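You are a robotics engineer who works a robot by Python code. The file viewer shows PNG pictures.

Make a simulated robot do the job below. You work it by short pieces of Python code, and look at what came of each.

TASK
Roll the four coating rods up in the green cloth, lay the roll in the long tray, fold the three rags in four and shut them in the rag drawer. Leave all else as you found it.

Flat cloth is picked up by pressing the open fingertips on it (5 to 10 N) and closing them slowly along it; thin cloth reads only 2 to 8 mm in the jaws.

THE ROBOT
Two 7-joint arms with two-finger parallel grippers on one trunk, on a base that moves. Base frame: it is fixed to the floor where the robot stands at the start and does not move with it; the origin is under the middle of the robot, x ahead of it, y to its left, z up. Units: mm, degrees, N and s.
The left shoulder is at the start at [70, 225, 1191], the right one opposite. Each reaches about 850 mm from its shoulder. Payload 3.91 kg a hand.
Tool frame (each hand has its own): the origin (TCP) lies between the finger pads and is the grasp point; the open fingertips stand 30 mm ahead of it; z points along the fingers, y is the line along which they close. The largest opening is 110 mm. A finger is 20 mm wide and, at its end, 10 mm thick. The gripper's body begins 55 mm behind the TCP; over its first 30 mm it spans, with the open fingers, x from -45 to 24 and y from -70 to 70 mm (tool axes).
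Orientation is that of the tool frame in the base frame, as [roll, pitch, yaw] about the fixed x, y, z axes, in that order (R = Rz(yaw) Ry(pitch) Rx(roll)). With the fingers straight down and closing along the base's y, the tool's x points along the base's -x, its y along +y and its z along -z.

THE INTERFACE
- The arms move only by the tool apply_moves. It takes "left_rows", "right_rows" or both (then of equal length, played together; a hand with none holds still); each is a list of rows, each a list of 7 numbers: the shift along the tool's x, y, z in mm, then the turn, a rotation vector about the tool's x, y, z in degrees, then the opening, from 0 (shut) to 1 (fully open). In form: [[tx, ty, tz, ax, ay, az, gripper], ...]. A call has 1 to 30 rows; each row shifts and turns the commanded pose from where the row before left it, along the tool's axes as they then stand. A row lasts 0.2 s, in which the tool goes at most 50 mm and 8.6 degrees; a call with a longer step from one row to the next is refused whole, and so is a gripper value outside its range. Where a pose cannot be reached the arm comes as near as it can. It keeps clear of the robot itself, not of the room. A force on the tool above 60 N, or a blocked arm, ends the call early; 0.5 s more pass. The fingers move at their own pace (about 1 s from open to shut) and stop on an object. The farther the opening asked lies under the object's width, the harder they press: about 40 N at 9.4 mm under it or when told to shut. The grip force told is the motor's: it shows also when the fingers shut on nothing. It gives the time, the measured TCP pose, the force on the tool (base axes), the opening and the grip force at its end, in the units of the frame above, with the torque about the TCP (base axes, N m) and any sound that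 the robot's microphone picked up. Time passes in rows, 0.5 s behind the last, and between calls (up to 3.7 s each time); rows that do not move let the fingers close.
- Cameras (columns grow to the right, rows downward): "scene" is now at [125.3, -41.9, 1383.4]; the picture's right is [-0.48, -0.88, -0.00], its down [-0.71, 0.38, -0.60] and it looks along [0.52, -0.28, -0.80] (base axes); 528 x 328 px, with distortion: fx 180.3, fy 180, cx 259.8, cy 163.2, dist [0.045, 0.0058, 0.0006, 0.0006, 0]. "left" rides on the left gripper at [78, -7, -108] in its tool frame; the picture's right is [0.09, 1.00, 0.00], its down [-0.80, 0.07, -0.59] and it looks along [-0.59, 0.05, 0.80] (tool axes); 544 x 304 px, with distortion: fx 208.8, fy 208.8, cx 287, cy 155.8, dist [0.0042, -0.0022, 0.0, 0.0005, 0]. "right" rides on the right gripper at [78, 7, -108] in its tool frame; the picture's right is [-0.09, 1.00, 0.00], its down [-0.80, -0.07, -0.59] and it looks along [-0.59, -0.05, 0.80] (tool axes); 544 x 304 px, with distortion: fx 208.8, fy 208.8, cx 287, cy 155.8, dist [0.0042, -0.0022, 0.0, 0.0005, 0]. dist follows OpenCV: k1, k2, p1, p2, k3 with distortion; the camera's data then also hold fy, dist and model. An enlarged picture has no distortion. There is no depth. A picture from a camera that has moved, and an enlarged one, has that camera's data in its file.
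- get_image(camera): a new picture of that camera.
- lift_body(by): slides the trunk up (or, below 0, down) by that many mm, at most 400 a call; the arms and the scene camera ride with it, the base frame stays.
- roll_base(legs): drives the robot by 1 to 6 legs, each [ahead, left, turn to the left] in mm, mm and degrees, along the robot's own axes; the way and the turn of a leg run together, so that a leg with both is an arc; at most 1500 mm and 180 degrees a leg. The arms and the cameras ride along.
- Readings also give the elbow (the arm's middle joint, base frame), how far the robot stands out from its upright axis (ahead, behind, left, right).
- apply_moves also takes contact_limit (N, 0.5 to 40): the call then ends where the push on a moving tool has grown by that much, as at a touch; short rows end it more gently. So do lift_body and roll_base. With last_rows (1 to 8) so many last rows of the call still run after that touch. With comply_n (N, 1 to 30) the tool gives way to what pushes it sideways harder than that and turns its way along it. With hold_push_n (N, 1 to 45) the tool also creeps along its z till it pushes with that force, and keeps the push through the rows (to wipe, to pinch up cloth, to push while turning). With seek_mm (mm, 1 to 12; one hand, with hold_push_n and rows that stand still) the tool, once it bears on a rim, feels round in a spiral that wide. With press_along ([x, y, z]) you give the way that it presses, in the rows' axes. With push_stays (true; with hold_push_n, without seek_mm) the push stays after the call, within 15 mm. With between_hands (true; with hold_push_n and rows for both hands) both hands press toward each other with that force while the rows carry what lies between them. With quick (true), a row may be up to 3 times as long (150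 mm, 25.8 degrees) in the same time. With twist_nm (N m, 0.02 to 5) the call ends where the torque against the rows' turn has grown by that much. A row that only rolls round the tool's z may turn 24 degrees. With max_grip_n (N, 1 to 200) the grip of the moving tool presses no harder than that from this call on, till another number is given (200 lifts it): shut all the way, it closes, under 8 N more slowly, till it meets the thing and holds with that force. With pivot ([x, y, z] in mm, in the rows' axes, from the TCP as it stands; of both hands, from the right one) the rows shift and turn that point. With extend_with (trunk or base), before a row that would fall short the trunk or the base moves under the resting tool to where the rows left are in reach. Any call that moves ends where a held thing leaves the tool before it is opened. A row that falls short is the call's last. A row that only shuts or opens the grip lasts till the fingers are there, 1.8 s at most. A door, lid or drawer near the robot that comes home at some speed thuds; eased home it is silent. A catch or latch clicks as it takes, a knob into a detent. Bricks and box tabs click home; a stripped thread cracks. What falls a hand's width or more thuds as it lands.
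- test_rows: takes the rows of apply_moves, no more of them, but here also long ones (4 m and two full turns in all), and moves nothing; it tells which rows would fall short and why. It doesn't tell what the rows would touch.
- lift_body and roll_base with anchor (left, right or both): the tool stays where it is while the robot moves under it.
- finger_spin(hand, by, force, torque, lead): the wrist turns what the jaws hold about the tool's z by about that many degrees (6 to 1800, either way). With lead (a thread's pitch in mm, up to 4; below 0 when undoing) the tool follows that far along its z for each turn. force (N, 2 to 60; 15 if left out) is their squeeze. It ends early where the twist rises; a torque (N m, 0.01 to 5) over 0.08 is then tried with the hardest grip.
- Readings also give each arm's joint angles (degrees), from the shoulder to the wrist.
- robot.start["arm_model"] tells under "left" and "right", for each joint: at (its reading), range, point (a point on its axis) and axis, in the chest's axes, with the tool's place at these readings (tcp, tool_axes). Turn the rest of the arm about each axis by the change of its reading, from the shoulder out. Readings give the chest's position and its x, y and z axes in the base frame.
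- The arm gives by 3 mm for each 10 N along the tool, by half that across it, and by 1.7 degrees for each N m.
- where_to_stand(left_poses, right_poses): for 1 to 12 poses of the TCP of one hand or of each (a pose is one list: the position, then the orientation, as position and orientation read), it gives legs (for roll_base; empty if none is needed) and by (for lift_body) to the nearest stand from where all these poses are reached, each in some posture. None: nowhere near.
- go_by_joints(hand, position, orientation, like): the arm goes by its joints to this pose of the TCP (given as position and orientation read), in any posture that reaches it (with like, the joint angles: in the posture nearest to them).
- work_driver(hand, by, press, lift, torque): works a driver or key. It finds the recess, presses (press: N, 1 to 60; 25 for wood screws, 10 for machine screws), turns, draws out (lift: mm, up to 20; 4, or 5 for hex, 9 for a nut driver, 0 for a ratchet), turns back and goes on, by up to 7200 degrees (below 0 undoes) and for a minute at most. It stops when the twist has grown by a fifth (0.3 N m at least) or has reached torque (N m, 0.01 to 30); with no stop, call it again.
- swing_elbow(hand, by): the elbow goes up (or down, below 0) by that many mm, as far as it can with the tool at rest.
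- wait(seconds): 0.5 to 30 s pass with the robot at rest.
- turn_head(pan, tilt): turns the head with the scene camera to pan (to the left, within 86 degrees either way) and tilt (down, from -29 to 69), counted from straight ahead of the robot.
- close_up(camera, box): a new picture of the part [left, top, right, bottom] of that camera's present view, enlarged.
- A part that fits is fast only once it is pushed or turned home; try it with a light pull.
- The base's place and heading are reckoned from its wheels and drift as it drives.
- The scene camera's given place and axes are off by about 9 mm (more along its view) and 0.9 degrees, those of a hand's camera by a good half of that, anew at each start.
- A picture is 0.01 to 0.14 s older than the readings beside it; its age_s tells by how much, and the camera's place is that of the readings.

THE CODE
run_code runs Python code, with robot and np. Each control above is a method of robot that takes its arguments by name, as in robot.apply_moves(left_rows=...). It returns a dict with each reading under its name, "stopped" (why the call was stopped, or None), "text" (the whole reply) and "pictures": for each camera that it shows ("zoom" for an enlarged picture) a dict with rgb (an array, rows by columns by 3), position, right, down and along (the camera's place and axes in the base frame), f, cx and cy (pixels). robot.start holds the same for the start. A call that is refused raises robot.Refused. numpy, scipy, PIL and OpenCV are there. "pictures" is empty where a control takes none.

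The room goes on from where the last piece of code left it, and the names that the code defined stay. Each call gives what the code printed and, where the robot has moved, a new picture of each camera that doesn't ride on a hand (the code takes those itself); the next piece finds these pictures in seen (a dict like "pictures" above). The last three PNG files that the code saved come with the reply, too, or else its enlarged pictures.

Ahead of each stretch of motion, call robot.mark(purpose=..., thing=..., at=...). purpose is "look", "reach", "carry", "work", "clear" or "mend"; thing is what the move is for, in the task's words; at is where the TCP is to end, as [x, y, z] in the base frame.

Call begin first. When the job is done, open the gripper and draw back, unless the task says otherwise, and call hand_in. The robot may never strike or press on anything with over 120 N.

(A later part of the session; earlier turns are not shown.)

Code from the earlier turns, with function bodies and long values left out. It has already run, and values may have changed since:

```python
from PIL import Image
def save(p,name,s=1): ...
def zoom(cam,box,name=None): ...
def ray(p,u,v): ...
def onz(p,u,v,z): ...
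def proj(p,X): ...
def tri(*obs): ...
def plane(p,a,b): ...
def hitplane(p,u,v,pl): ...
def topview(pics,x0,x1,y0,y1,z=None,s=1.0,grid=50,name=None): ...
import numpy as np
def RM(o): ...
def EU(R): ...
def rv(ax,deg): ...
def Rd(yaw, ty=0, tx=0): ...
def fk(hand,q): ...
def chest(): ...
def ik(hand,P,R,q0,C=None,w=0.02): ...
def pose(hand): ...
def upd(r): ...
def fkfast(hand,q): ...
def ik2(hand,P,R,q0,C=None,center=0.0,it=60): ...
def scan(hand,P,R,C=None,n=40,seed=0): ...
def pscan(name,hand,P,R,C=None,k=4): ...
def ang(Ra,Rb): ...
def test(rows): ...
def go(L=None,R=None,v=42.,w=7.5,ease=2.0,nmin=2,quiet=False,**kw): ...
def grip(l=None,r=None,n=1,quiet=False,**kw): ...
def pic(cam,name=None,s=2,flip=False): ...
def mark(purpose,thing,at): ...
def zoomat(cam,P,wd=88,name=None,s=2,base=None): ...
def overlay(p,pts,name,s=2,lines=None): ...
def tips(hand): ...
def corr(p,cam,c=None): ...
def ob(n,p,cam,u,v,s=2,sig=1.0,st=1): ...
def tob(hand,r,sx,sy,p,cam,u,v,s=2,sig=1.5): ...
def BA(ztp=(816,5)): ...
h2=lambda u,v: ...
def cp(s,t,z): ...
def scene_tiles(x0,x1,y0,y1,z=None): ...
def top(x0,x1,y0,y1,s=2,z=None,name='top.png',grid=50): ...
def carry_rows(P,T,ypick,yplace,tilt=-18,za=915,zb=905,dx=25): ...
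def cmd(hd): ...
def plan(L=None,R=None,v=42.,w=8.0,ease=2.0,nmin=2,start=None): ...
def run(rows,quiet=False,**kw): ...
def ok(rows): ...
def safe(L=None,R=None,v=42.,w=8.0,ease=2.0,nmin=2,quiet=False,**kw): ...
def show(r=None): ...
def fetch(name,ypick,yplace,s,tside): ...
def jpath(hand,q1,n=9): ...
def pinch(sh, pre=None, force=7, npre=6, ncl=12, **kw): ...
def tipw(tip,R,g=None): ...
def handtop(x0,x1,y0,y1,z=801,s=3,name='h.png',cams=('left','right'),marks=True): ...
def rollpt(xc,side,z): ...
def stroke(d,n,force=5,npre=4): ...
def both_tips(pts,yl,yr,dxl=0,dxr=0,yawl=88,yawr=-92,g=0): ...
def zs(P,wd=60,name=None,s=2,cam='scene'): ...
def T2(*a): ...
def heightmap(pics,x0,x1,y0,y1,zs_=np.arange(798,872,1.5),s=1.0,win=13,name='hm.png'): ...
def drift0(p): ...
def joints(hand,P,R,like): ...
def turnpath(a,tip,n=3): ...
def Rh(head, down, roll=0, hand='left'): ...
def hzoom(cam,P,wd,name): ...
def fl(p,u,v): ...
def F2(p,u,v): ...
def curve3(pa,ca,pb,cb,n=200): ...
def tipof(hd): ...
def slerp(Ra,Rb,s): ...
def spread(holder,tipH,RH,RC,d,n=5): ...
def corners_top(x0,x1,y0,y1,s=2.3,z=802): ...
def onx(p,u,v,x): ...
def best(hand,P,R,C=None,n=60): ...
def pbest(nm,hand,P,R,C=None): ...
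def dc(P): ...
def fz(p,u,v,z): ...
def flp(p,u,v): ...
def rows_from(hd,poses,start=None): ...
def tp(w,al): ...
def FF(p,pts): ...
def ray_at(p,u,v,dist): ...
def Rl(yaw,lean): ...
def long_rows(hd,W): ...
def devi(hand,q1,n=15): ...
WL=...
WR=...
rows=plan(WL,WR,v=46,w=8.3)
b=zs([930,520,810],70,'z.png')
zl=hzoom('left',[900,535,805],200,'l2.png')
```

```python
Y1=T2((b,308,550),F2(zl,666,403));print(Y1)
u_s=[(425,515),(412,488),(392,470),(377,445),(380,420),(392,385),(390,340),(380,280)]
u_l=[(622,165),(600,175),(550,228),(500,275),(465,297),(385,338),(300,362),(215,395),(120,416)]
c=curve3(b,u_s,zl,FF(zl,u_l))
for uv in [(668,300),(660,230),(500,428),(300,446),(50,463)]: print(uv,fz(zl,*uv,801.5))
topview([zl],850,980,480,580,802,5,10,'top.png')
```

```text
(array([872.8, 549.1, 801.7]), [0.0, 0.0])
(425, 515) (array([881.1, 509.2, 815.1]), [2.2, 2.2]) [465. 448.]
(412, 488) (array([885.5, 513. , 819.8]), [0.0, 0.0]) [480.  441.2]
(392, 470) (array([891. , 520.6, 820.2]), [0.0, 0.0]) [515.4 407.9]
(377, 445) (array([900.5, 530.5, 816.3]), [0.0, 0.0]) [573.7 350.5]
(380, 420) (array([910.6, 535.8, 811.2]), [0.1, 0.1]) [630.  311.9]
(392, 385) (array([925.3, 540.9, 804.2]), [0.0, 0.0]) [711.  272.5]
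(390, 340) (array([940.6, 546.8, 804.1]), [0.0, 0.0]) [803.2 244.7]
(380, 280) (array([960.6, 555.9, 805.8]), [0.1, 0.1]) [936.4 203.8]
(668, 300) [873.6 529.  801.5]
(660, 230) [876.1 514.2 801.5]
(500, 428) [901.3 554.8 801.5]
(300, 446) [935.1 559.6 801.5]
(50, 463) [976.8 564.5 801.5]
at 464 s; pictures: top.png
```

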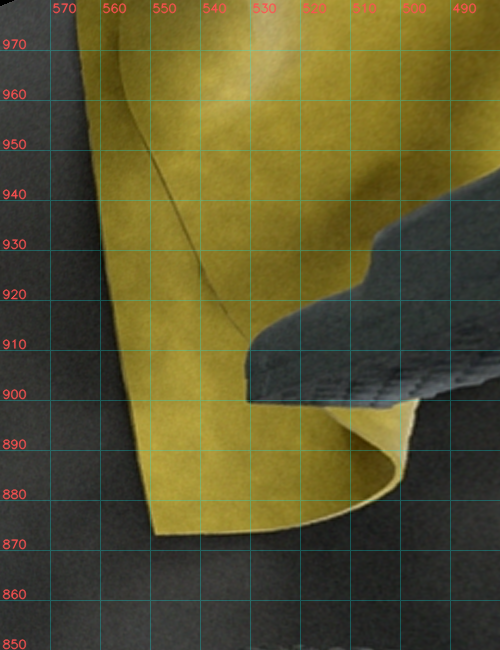

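```python
ey=np.array([np.cos(np.radians(10.5)),np.sin(np.radians(10.5)),0]);ny=np.array([ey[1],-ey[0],0])
PY=Y1[0]*[1,1,0]+26*ey+5*ny;Ry_=Rd(100.5);print(PY)
safe([(PY+[-4,1,858],Ry_,31),(PY+[0,0,837],Ry_,31)],None,v=20)
zl=hzoom('left',PY+[0,0,803],130,'l2.png');b=zs(PY+[0,0,803],45,'z.png')
```

```text
[899.3 548.9   0. ]
l [900.6, 550.7, 836.4] [-179.9, -0.2, 100.4] F [0.3, 1.5, 1.3] w 30.6 g 0.1 q [52, 33, -112, 10, -44, 31, 7]
r [789.8, -78.6, 975.3] [179.8, 0.2, -115.0] F [-0.4, 0.3, -1.6] w 25.3 g 0.0 q [67, 30, -100, 106, -74, -25, 99]
t 466.0 base [439.2, -1.0, -0.2] chest z 1423.9 []
at 466 s; pictures: scene, l2.png, z.png
```

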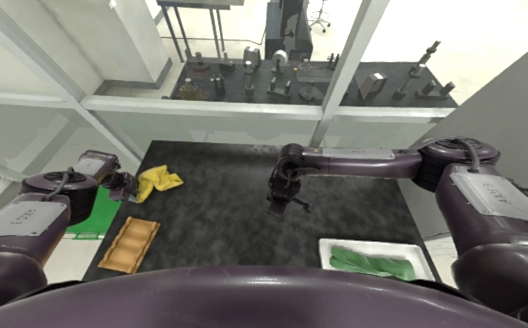

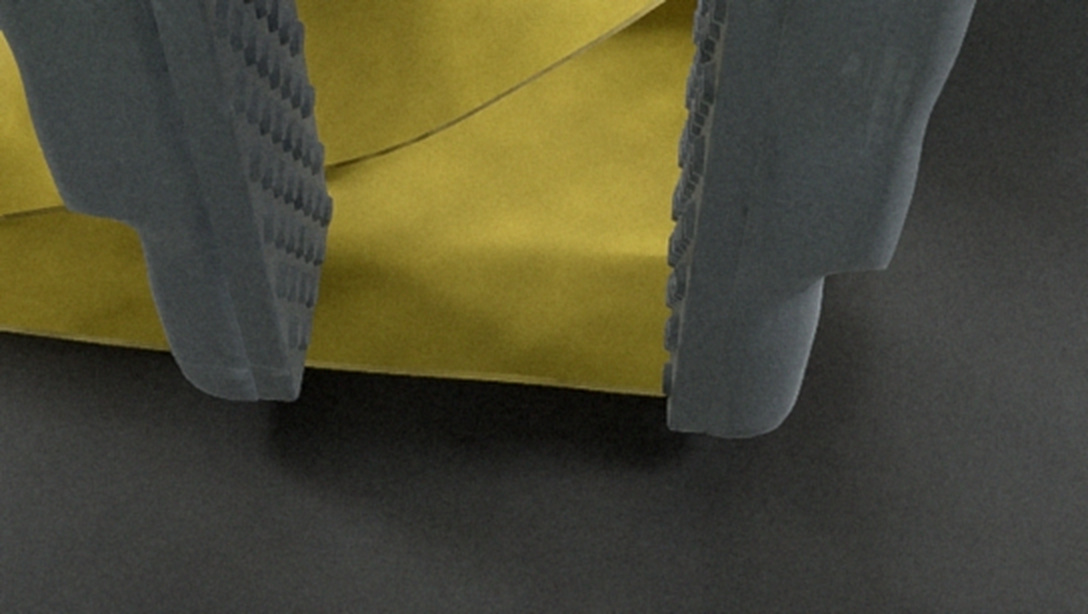

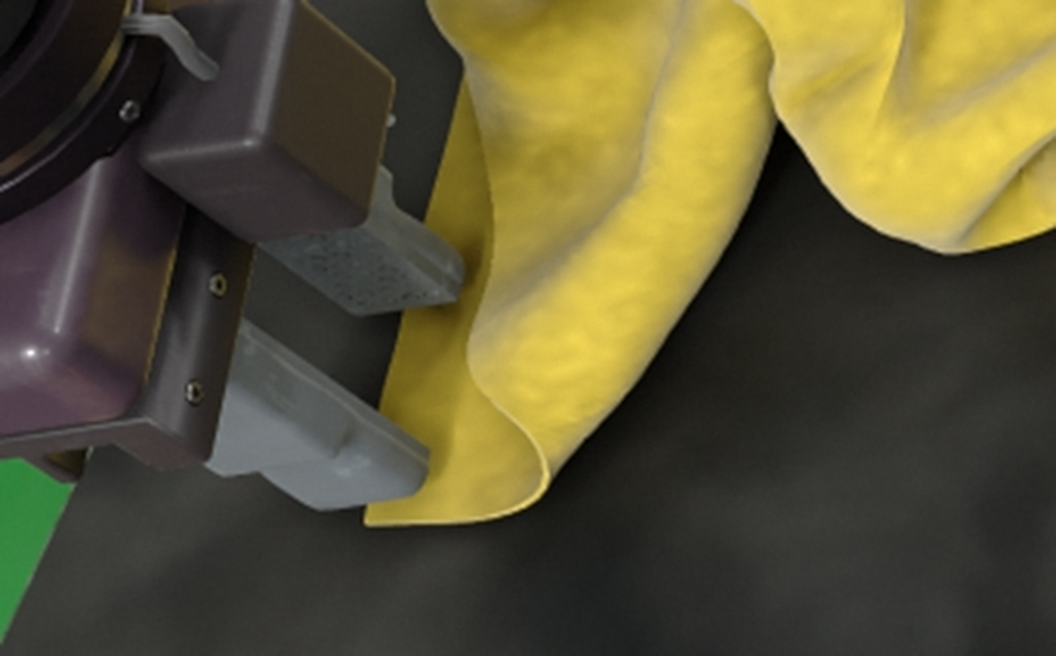

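```python
Ry2=rv(ey,8)@Ry_
mark('work','yellow rag',PY+[0,-4,832])
safe([tipw(PY+[0,0.5,805.5],Ry2,31)],None,v=10,w=4,quiet=True)
P,R=pose('left');dl=R.T@(ey*1.6)
rr=[[0,0,0,0,0,0,31/110]]*3+[[*map(float,dl),0,0,0,g/110] for g in (23,16,8,0)]+[[0,0,0,0,0,0,0.]]*4
run({'left_rows':rr},hold_push_n=7)
zl=hzoom('left',PY+[6,0,805],130,'l2.png');b=zs(PY+[0,0,803],45,'z.png')
```

```text
l [905.9, 546.9, 832.8] [-179.8, -7.9, 100.6] F [-1.4, 2.7, 7.3] w 2.3 g 39.6 q [53, 34, -111, 16, -46, 18, 9]
r [789.7, -79.3, 975.3] [179.8, 0.2, -115.0] F [-0.6, 1.2, -0.6] w 25.3 g 0.1 q [67, 30, -100, 106, -74, -25, 99]
t 470.1 base [439.2, -1.0, -0.2] chest z 1423.5 []
at 470 s; pictures: scene, l2.png, z.png
```

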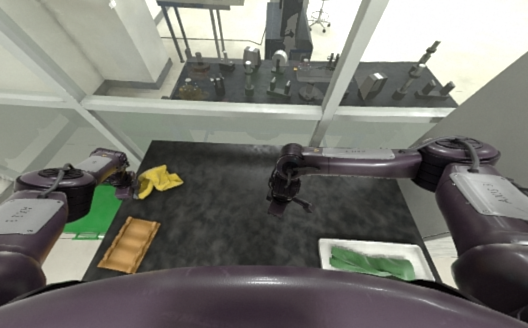

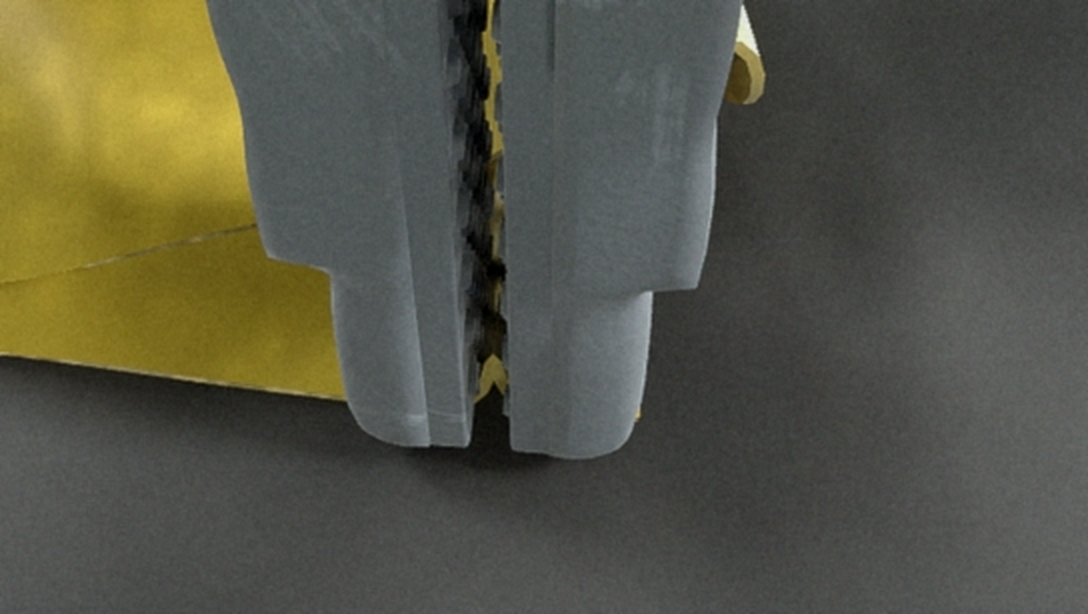

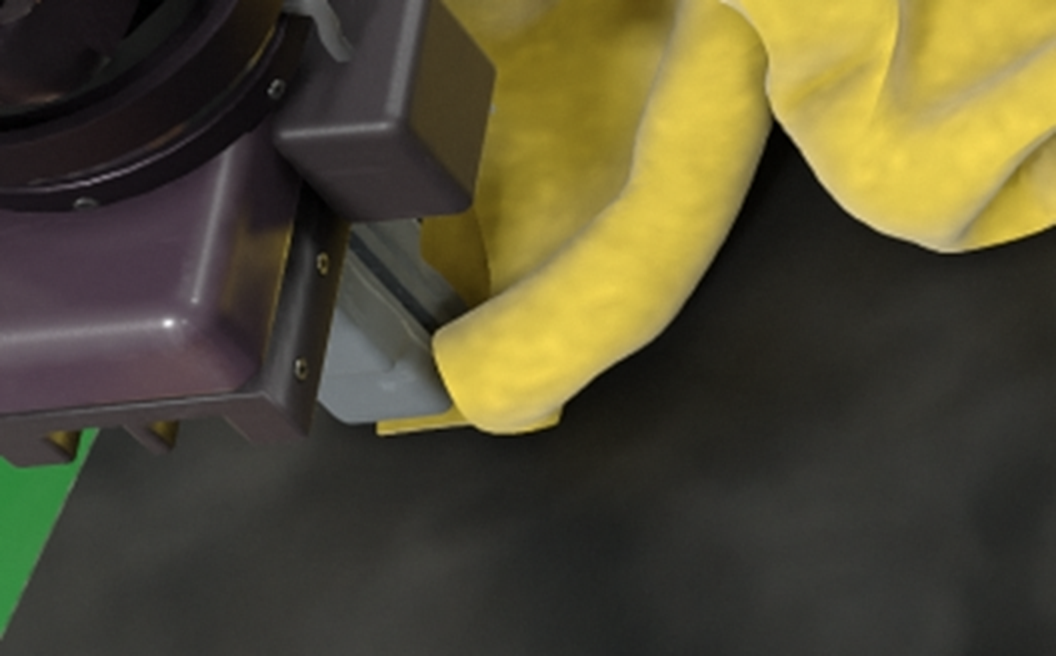

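```python
P,R=pose('left')
WL=[tipw([906,540,850],slerp(R,Rd(95),.5),0),tipw([915,455,965],Rd(62),0),tipw([935,320,1105],Rd(10),0),tipw([950,200,1205],Rd(-40),0)]
Pr,Rr=pose('right');RC=Rh(62,22);PC=np.array([865,10,985.])
WR=[(Pr+(PC-Pr)*s,slerp(Rr,RC,s),25) for s in (.05,.3,.65,1)]
rows=plan(WL,WR,v=38,w=8.3);print(len(rows['left_rows']),robot.test_rows(**rows)['text'])
```

```text
20 every row is in reach
at 470 s; pictures: scene
```

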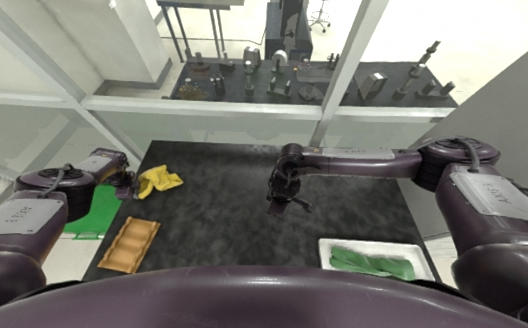

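```python
mark('carry','yellow rag',[950,200,1235])
run(rows)
upd(robot.wait(seconds=1.0))
t=tipof('left')
a=zs(t+[0,0,-200],130,'z.png');zl=hzoom('left',t+[0,0,-150],230,'l.png');zr=hzoom('right',t+[0,0,-260],320,'r.png')
```

```text
l [947.6, 197.7, 1233.1] [-179.7, -0.1, -40.1] F [0.5, 1.7, 1.0] w 2.1 g 39.9 q [122, 36, -121, 98, -76, 24, -73]
r [865.0, 10.2, 985.2] [-179.8, 67.9, -117.8] F [-0.8, 0.2, 0.8] w 25.3 g 0.0 q [43, 45, -100, 99, 14, 1, 48]
t 475.3 base [439.2, -1.0, -0.2] chest z 1423.6 []
at 478 s; pictures: scene, z.png, l.png, r.png
```

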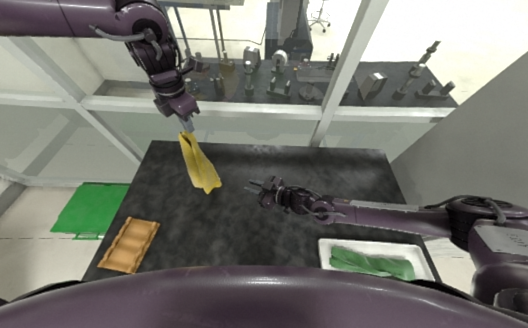

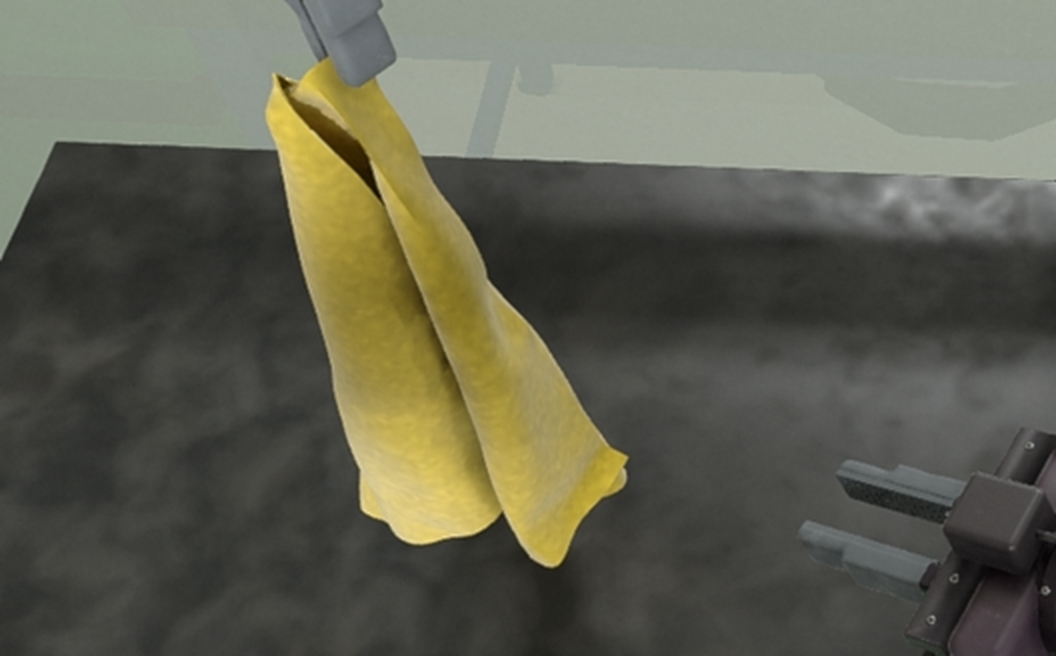

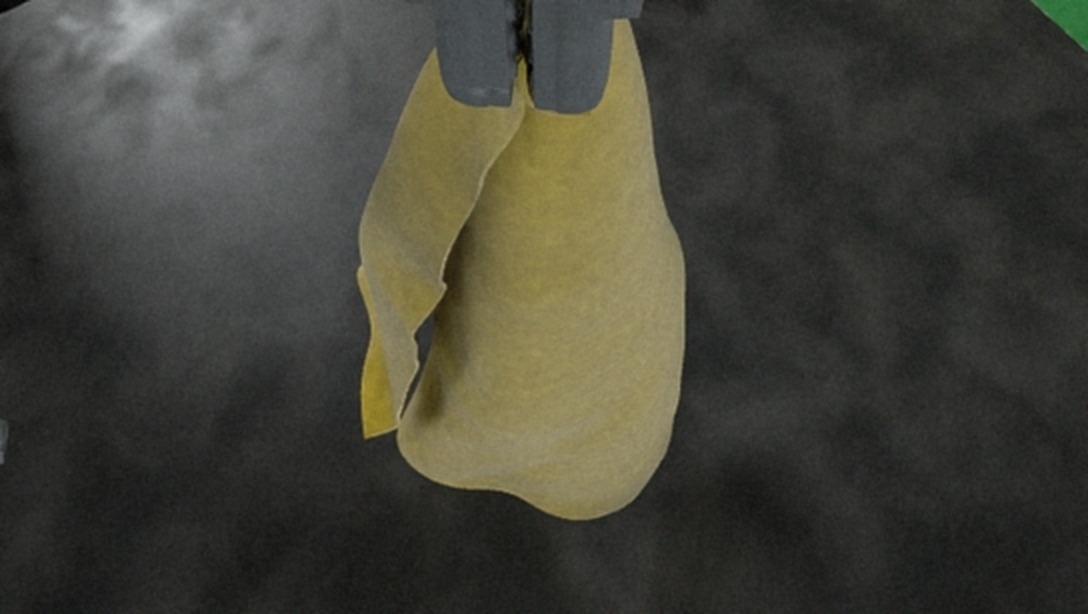

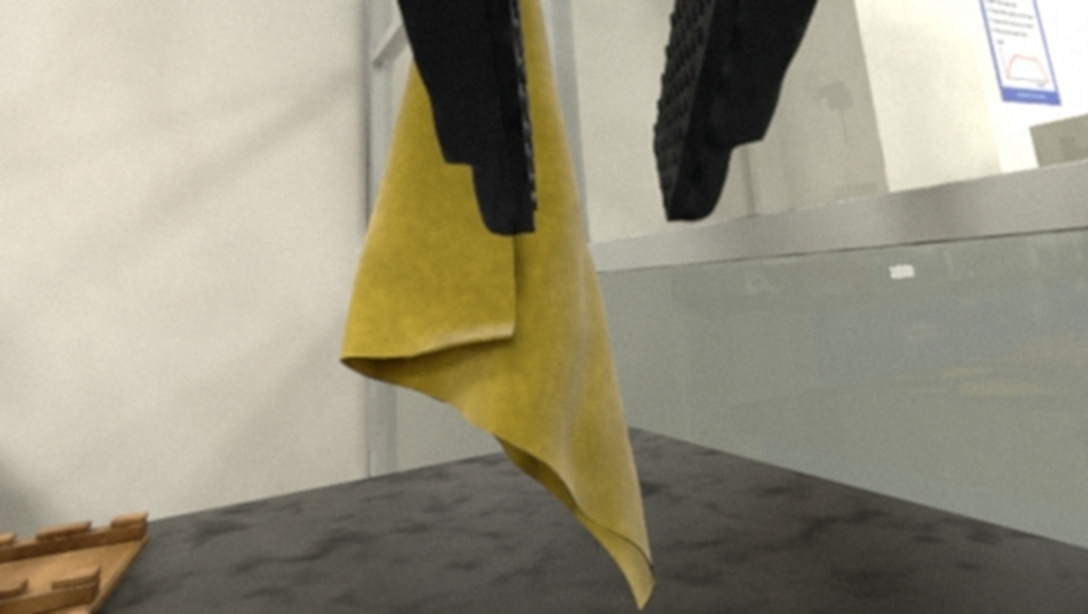

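```python
a=zs(t+[-10,-30,-250],60,'z.png');zl=hzoom('left',t+[0,-25,-270],110,'l.png');zr=hzoom('right',t+[-15,-30,-255],170,'r.png')
```

```text
at 480 s; pictures: z.png, l.png, r.png
```

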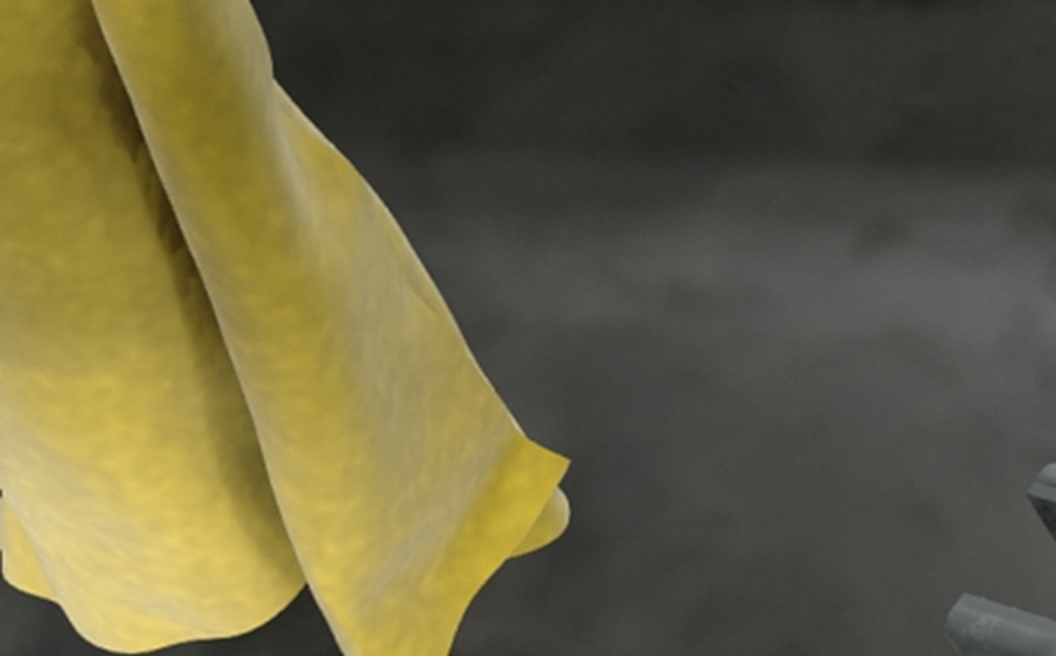

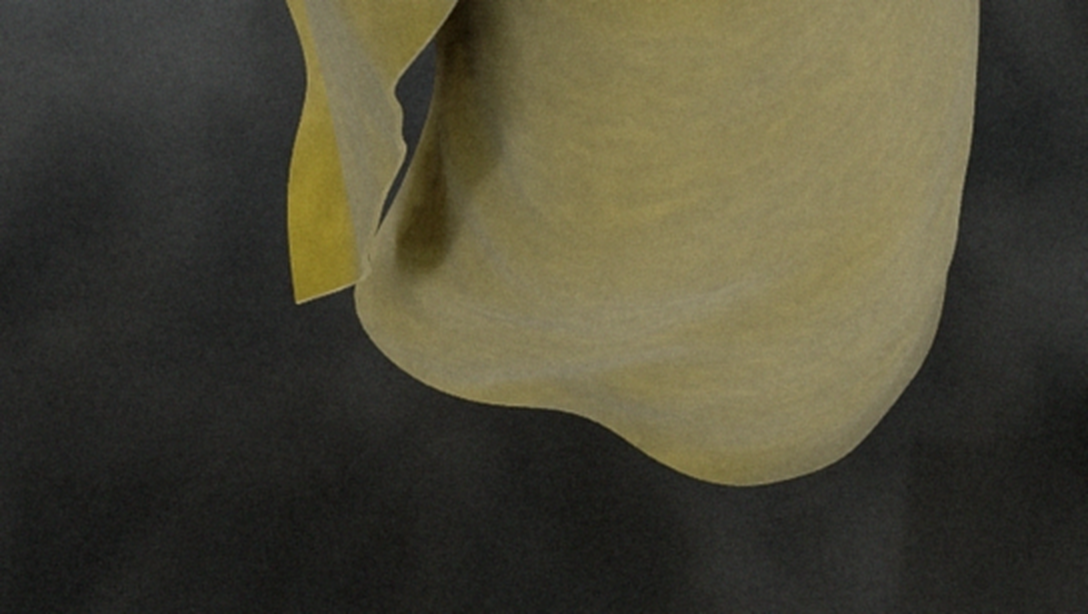

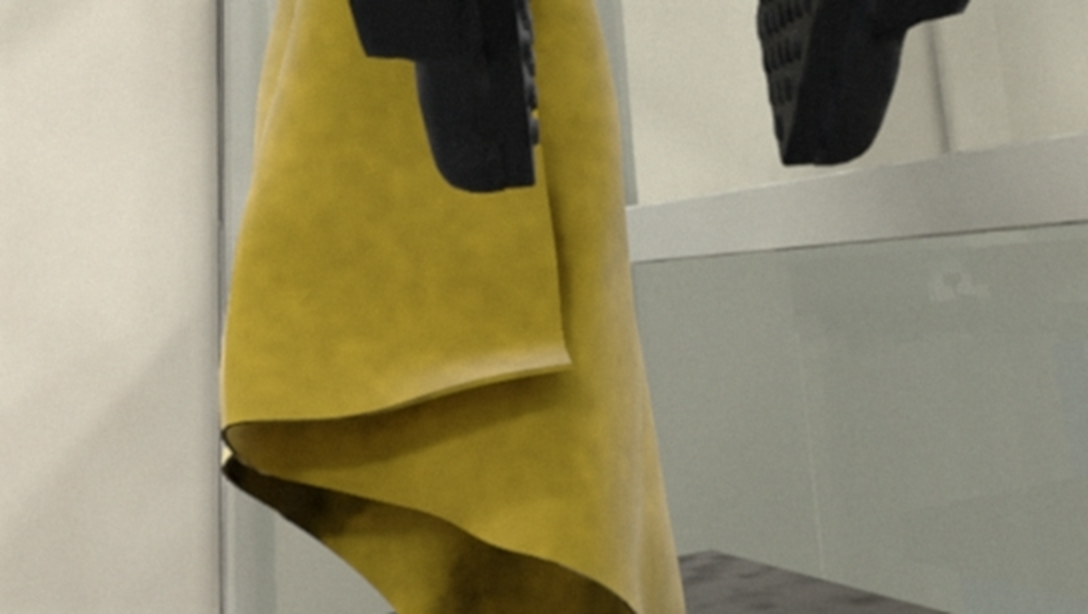

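```python
print('corner',T2((a,570,461),F2(zl,297,303),F2(zr,570,364)))
print('kink',T2((a,525,436),F2(zl,365,280),F2(zr,563,347)))
c=curve3(a,[(570,461),(540,515),(508,560),(470,605),(448,650)],zr,FF(zr,[(570,364),(480,385),(400,405),(330,417),(240,422),(222,432)]))
c=curve3(a,[(525,436),(480,370),(430,275),(380,198),(330,145)],zr,FF(zr,[(563,347),(555,260),(545,170),(535,100),(530,0)]))
print(t)
```

```text
corner (array([922.1, 141.1, 938.9]), [0.3, 1.4, 1.2])
kink (array([926.7, 152.3, 941.6]), [0.4, 1.0, 1.3])
(570, 461) (array([921.2, 141.2, 939.4]), [0.3, 0.3]) [517. 249.]
(540, 515) (array([908.4, 146.9, 937.4]), [0.0, 0.0]) [589.4 232.1]
(508, 560) (array([897.7, 153.4, 935.5]), [0.0, 0.0]) [655.6 215.8]
(470, 605) (array([887.1, 161.1, 933.8]), [0.1, 0.1]) [722.9 201.8]
(448, 650) (array([875.9, 164.7, 933.7]), [0.0, 0.0]) [787.8 194.3]
(525, 436) (array([924.5, 150.9, 945.9]), [0.0, 0.0]) [525.9 287. ]
(480, 370) (array([926.1, 156.3, 974.5]), [0.0, 0.0]) [540.7 431.2]
(430, 275) (array([ 927.2,  160. , 1013.9]), [0.3, 0.3]) [557. 613.]
(380, 198) (array([ 938.9,  173.7, 1019.2]), [4.8, 4.8]) [557. 613.]
(330, 145) (array([ 947.5,  186.1, 1023.2]), [7.1, 7.1]) [557. 613.]
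[ 947.6  197.6 1203.2]
at 480 s; pictures: none, as the robot has not moved
```

```python
mark('work','yellow rag',[940,140,1235])
t0=tipof('left');t1=np.array([940,140,1203.])
WL=[tipw(t0+(t1-t0)*s,Rd(-40-72*s),0) for s in (.25,.5,.75,1)]
r0=tipof('right');r1=np.array([868,20,975.]);Rr=pose('right')[1];RC=Rh(85,22)
WR=[tipw(r0+(r1-r0)*s,slerp(Rr,RC,s),25) for s in (.25,.5,.75,1)]
safe(WL,WR,v=30,w=6,ease=4.0)
upd(robot.wait(seconds=1.5))
K=np.array([878,147,939.])
a=zs(K+[15,10,20],70,'z.png');zl=hzoom('left',K+[20,10,10],130,'l.png');zr=hzoom('right',K+[10,0,15],170,'r.png')
```

```text
l [938.4, 138.1, 1231.0] [179.8, 0.2, -112.1] F [0.0, 1.5, 0.3] w 2.1 g 39.5 q [126, 26, -126, 99, -67, 28, -134]
r [865.6, -8.6, 986.3] [179.5, 68.2, -95.5] F [-1.6, 1.2, 1.7] w 25.3 g 0.0 q [53, 44, -104, 89, -3, 26, 45]
t 484.2 base [439.2, -1.0, -0.2] chest z 1423.8 []
at 486 s; pictures: scene, z.png, l.png, r.png
```

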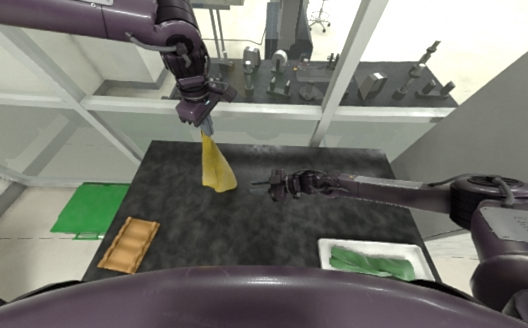

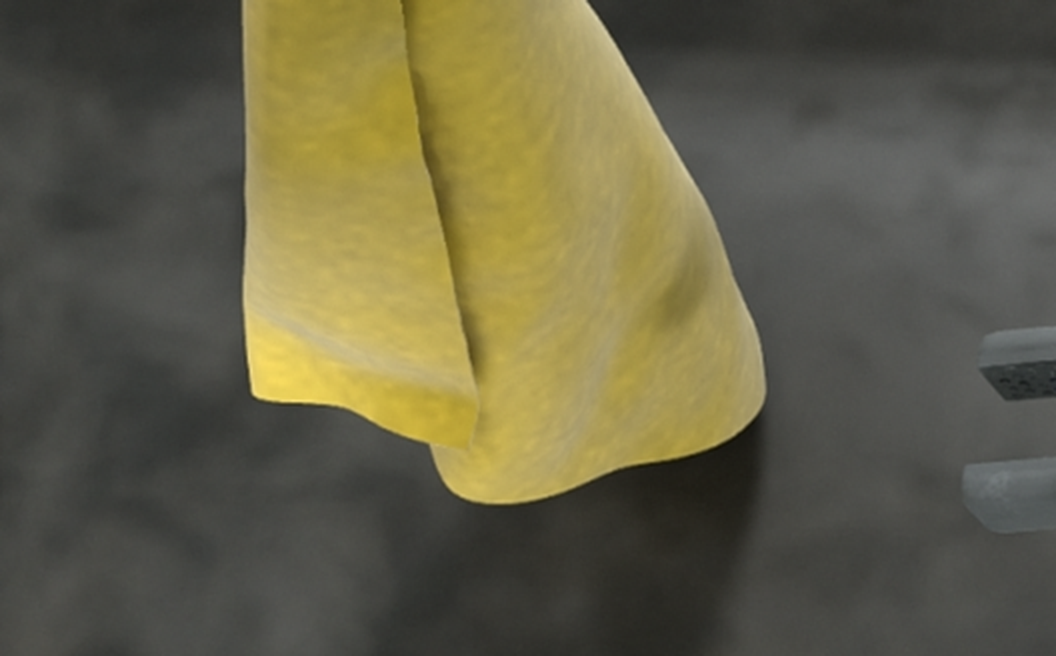

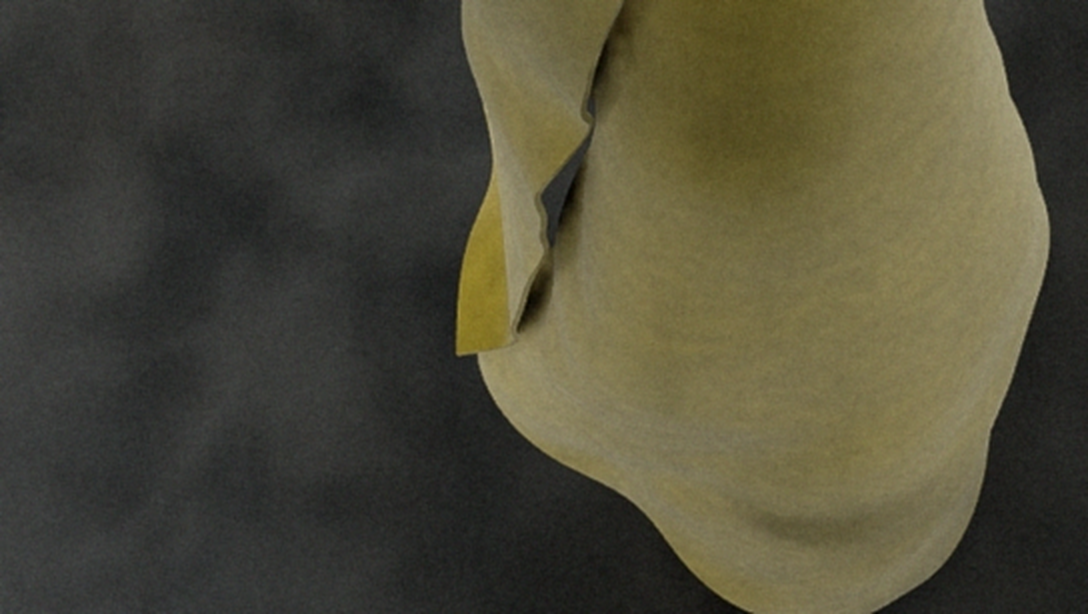

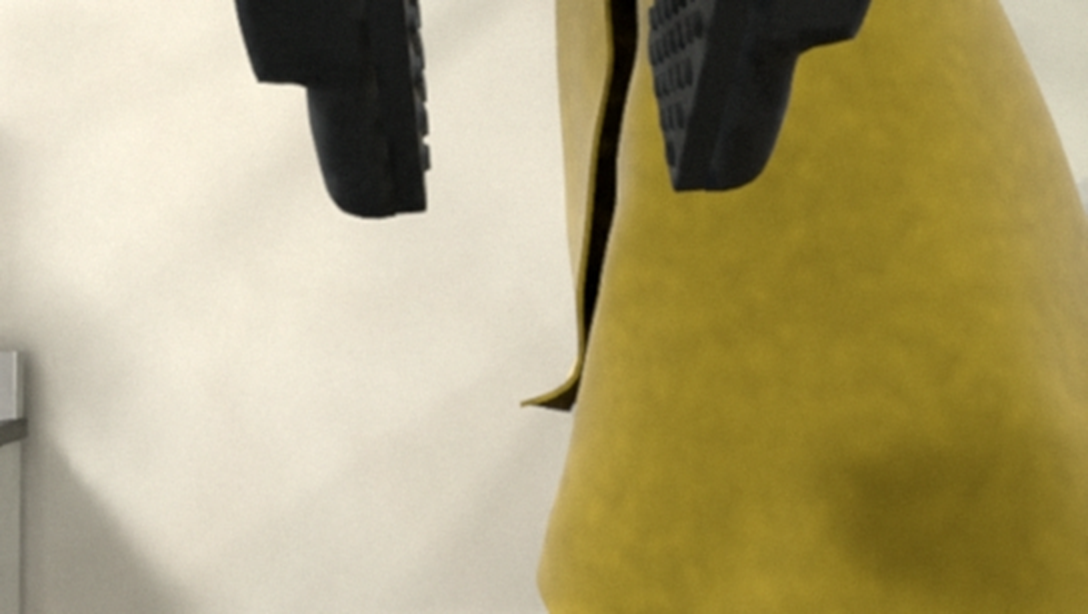

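```python
print('corner',T2((a,470,447),F2(zl,458,354),F2(zr,521,403)))
c=curve3(a,[(478,410),(472,365),(455,295),(440,215),(425,150),(412,80),(403,0)],zr,FF(zr,[(521,403),(560,388),(580,360),(583,300),(592,200),(600,120),(608,50),(606,0)]))
ims=[np.array(Image.fromarray(zr['rgb']).rotate(180))[:,220:400]]
for i in range(3):
    upd(robot.wait(seconds=0.5));z=zs(K+[10,0,15],170,cam='right');ims.append(np.array(Image.fromarray(z['rgb']).rotate(180))[:,220:400])
Image.fromarray(np.hstack(ims)).resize((1080,456)).save('r.png')
```

```text
corner (array([881. , 157.5, 936. ]), [0.3, 0.9, 1.0])
(478, 410) (array([890.1, 156. , 940.4]), [0.0, 0.0]) [518.9 236.4]
(472, 365) (array([894.9, 155.1, 957.3]), [0.0, 0.0]) [503.1 322.5]
(455, 295) (array([900.6, 154.9, 985.5]), [0.1, 0.1]) [490.4 458.8]
(440, 215) (array([ 905.7,  153. , 1018.1]), [0.0, 0.0]) [480.9 609.5]
(425, 150) (array([ 913.3,  158.8, 1023.6]), [6.9, 6.9]) [481. 613.]
(412, 80) (array([ 921.5,  164.4, 1029. ]), [14.7, 14.7]) [481. 613.]
(403, 0) (array([ 930.4,  169.2, 1035.3]), [23.7, 23.7]) [481. 613.]
at 488 s; pictures: scene, r.png
```

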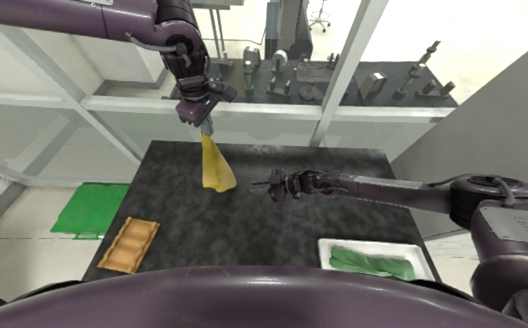

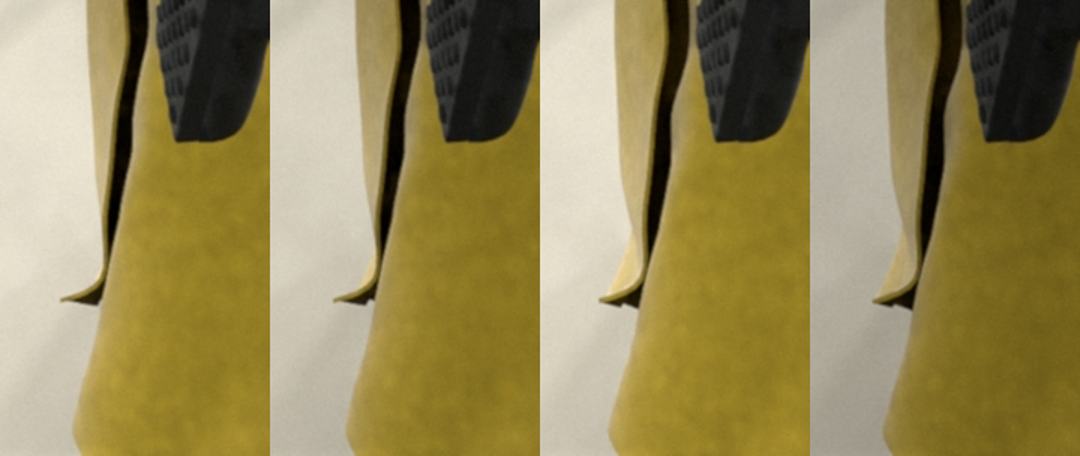

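```python
RC=Rh(85,12)
mark('reach','yellow rag',[890,150,960])
safe(None,[tipw([862,90,968],slerp(pose('right')[1],RC,.7),26),tipw([867,136,961],RC,26),tipw([880,143,960],RC,26),tipw([896,143,960],RC,26)],v=24)
upd(robot.wait(seconds=0.5))
t=tipof('right');a=zs(t+[5,10,0],70,'z.png');zl=hzoom('left',t+[10,10,0],130,'l.png');zr=hzoom('right',t+[0,0,-5],170,'r.png')
```

```text
l [937.9, 139.4, 1231.2] [179.9, 0.2, -112.1] F [0.1, 0.3, 0.5] w 2.1 g 39.8 q [126, 26, -126, 99, -67, 28, -134]
r [893.6, 114.3, 966.1] [180.0, 77.8, -94.9] F [-1.8, 0.2, 0.3] w 25.3 g 0.1 q [46, 21, -98, 66, 3, 32, 46]
t 490.0 base [439.2, -1.0, -0.2] chest z 1424.4 []
at 491 s; pictures: scene, z.png, l.png, r.png
```

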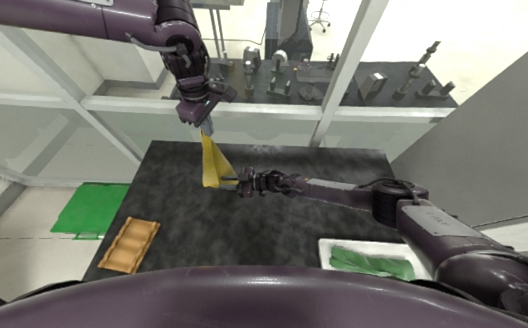

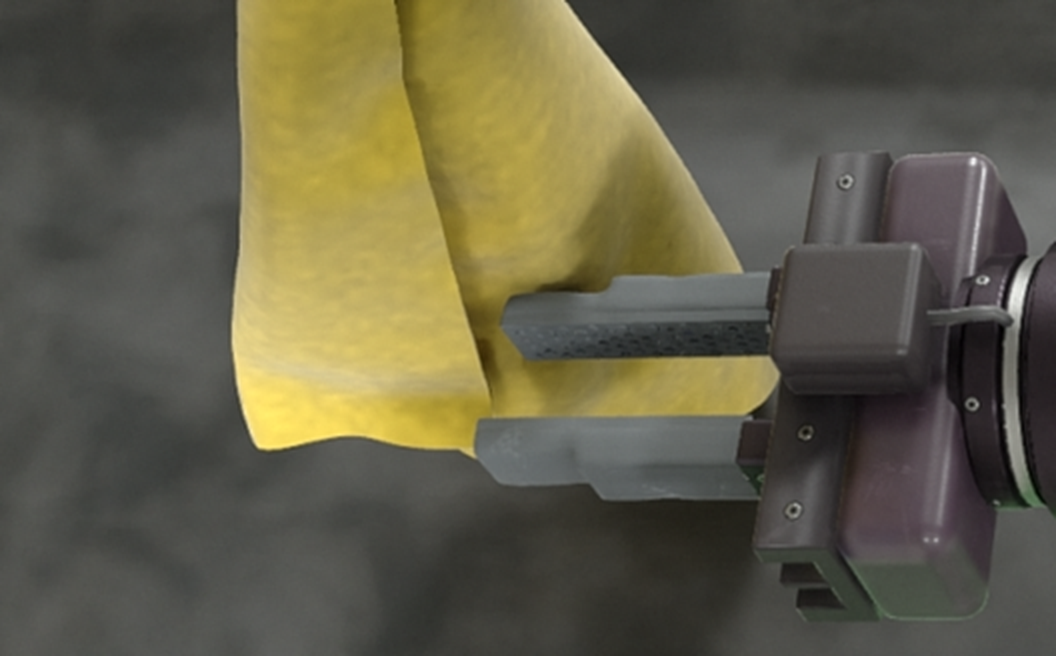

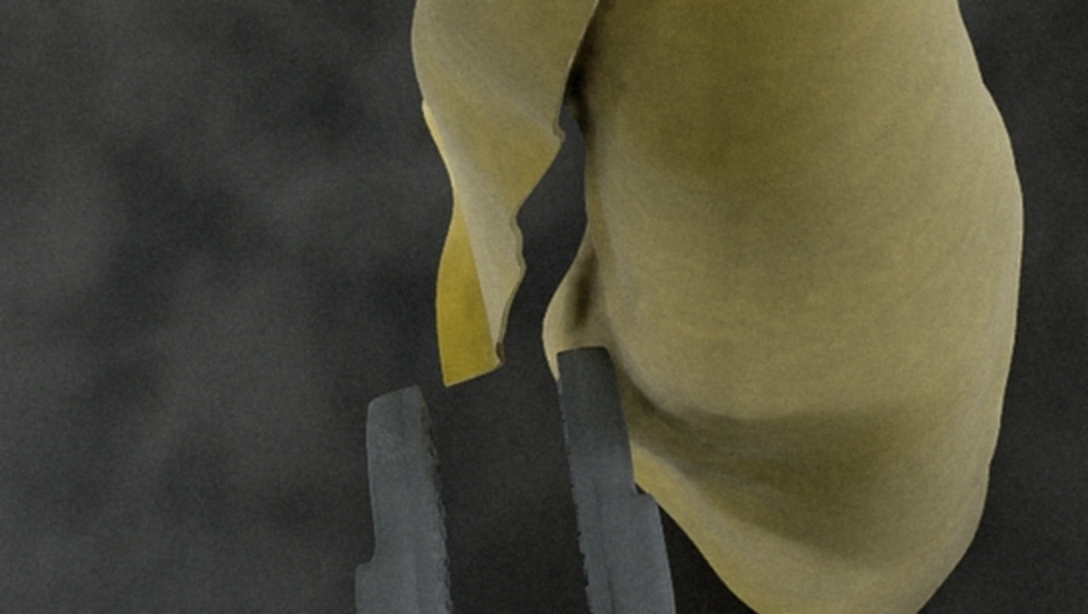

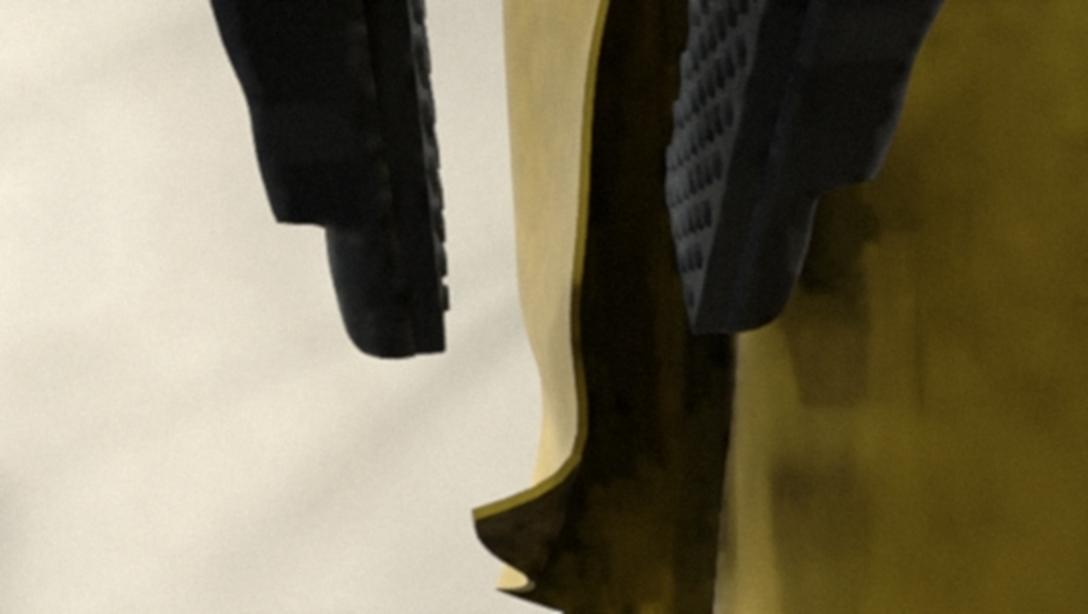

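```python
P,R=pose('right')
W=[(P+R@np.array(d,float),R,26) for d in [(1,1,14),(4,2,27),(6,2,35)]]
run({'right_rows':rows_from('right',W)},quiet=True)
t=tipof('right');zl=hzoom('left',t+[10,0,0],130,'l.png');zr=hzoom('right',t+[0,0,-5],170,'r.png')
```

```text
at 493 s; pictures: scene, l.png, r.png
```

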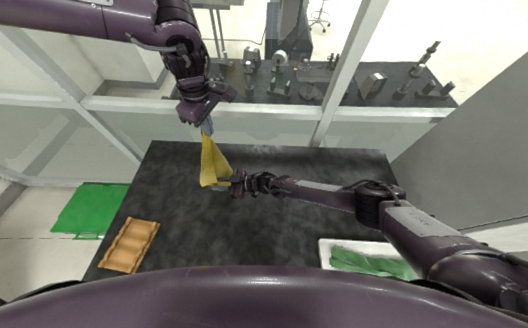

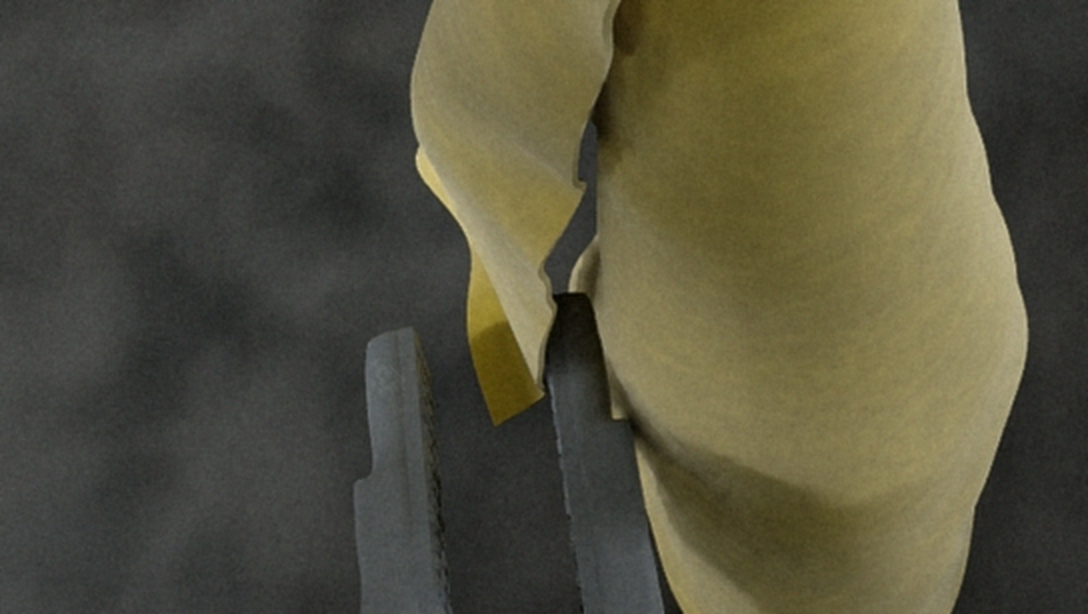

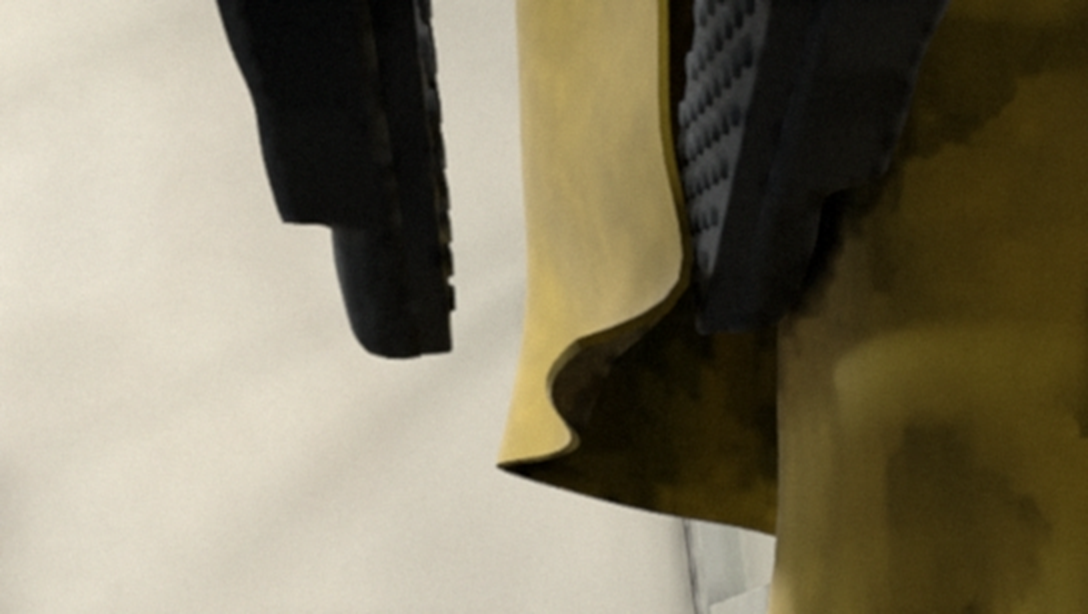

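```python
mark('work','yellow rag',pose('right')[0])
run({'right_rows':[[0.5,-2,1.5,0,0,0,0],[0,0,0,0,0,0,0]]})
t=tipof('right');zr=hzoom('right',t+[0,0,-5],170,'r.png')
print(tipof('left'),t,np.linalg.norm(tipof('left')-t))
Ls,Rs=spread('left',[950,232,1125],Rd(-10),rv([1,0,0],-8)@Rd(-92),248,n=6)
for l,r_ in zip(Ls,Rs):
    tl=l[0]+l[1][:,2]*30;tr=r_[0]+r_[1][:,2]*30;print(tl,tr,np.linalg.norm(tl-tr))
rows=plan(Ls,Rs,v=36,w=7.8);print(len(rows['left_rows']),robot.test_rows(**rows)['text'])
```

```text
l [938.0, 139.7, 1231.2] [179.9, 0.2, -112.1] F [0.1, 0.6, 0.5] w 2.1 g 40.2 q [126, 26, -126, 99, -67, 28, -134]
r [896.0, 147.5, 952.8] [179.7, 77.8, -95.2] F [-0.7, 0.3, 1.5] w 1.9 g 39.7 q [44, 14, -97, 59, 3, 33, 46]
t 494.2 base [439.2, -1.0, -0.2] chest z 1424.4 []
[ 938.   139.8 1201.2] [898.5 176.7 946.5] 260.4100259434306
[ 940.   155.2 1188.5] [901.7 119.1 941.7] 252.34168828619218
[ 942.   170.5 1175.8] [907.7  68.3 954.8] 245.88104578354051
[ 944.   185.9 1163.1] [916.   27.2 982.3] 242.20501297171532
[ 946.   201.3 1150.4] [ 926.    -2.1 1021.3] 241.7443704690636
[ 948.   216.6 1137.7] [ 937.5  -17.6 1069.8] 244.06833765723843
[ 950.  232. 1125.] [ 950.  -16. 1125.] 248.0
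16 every row is in reach
at 495 s; pictures: scene, r.png
```

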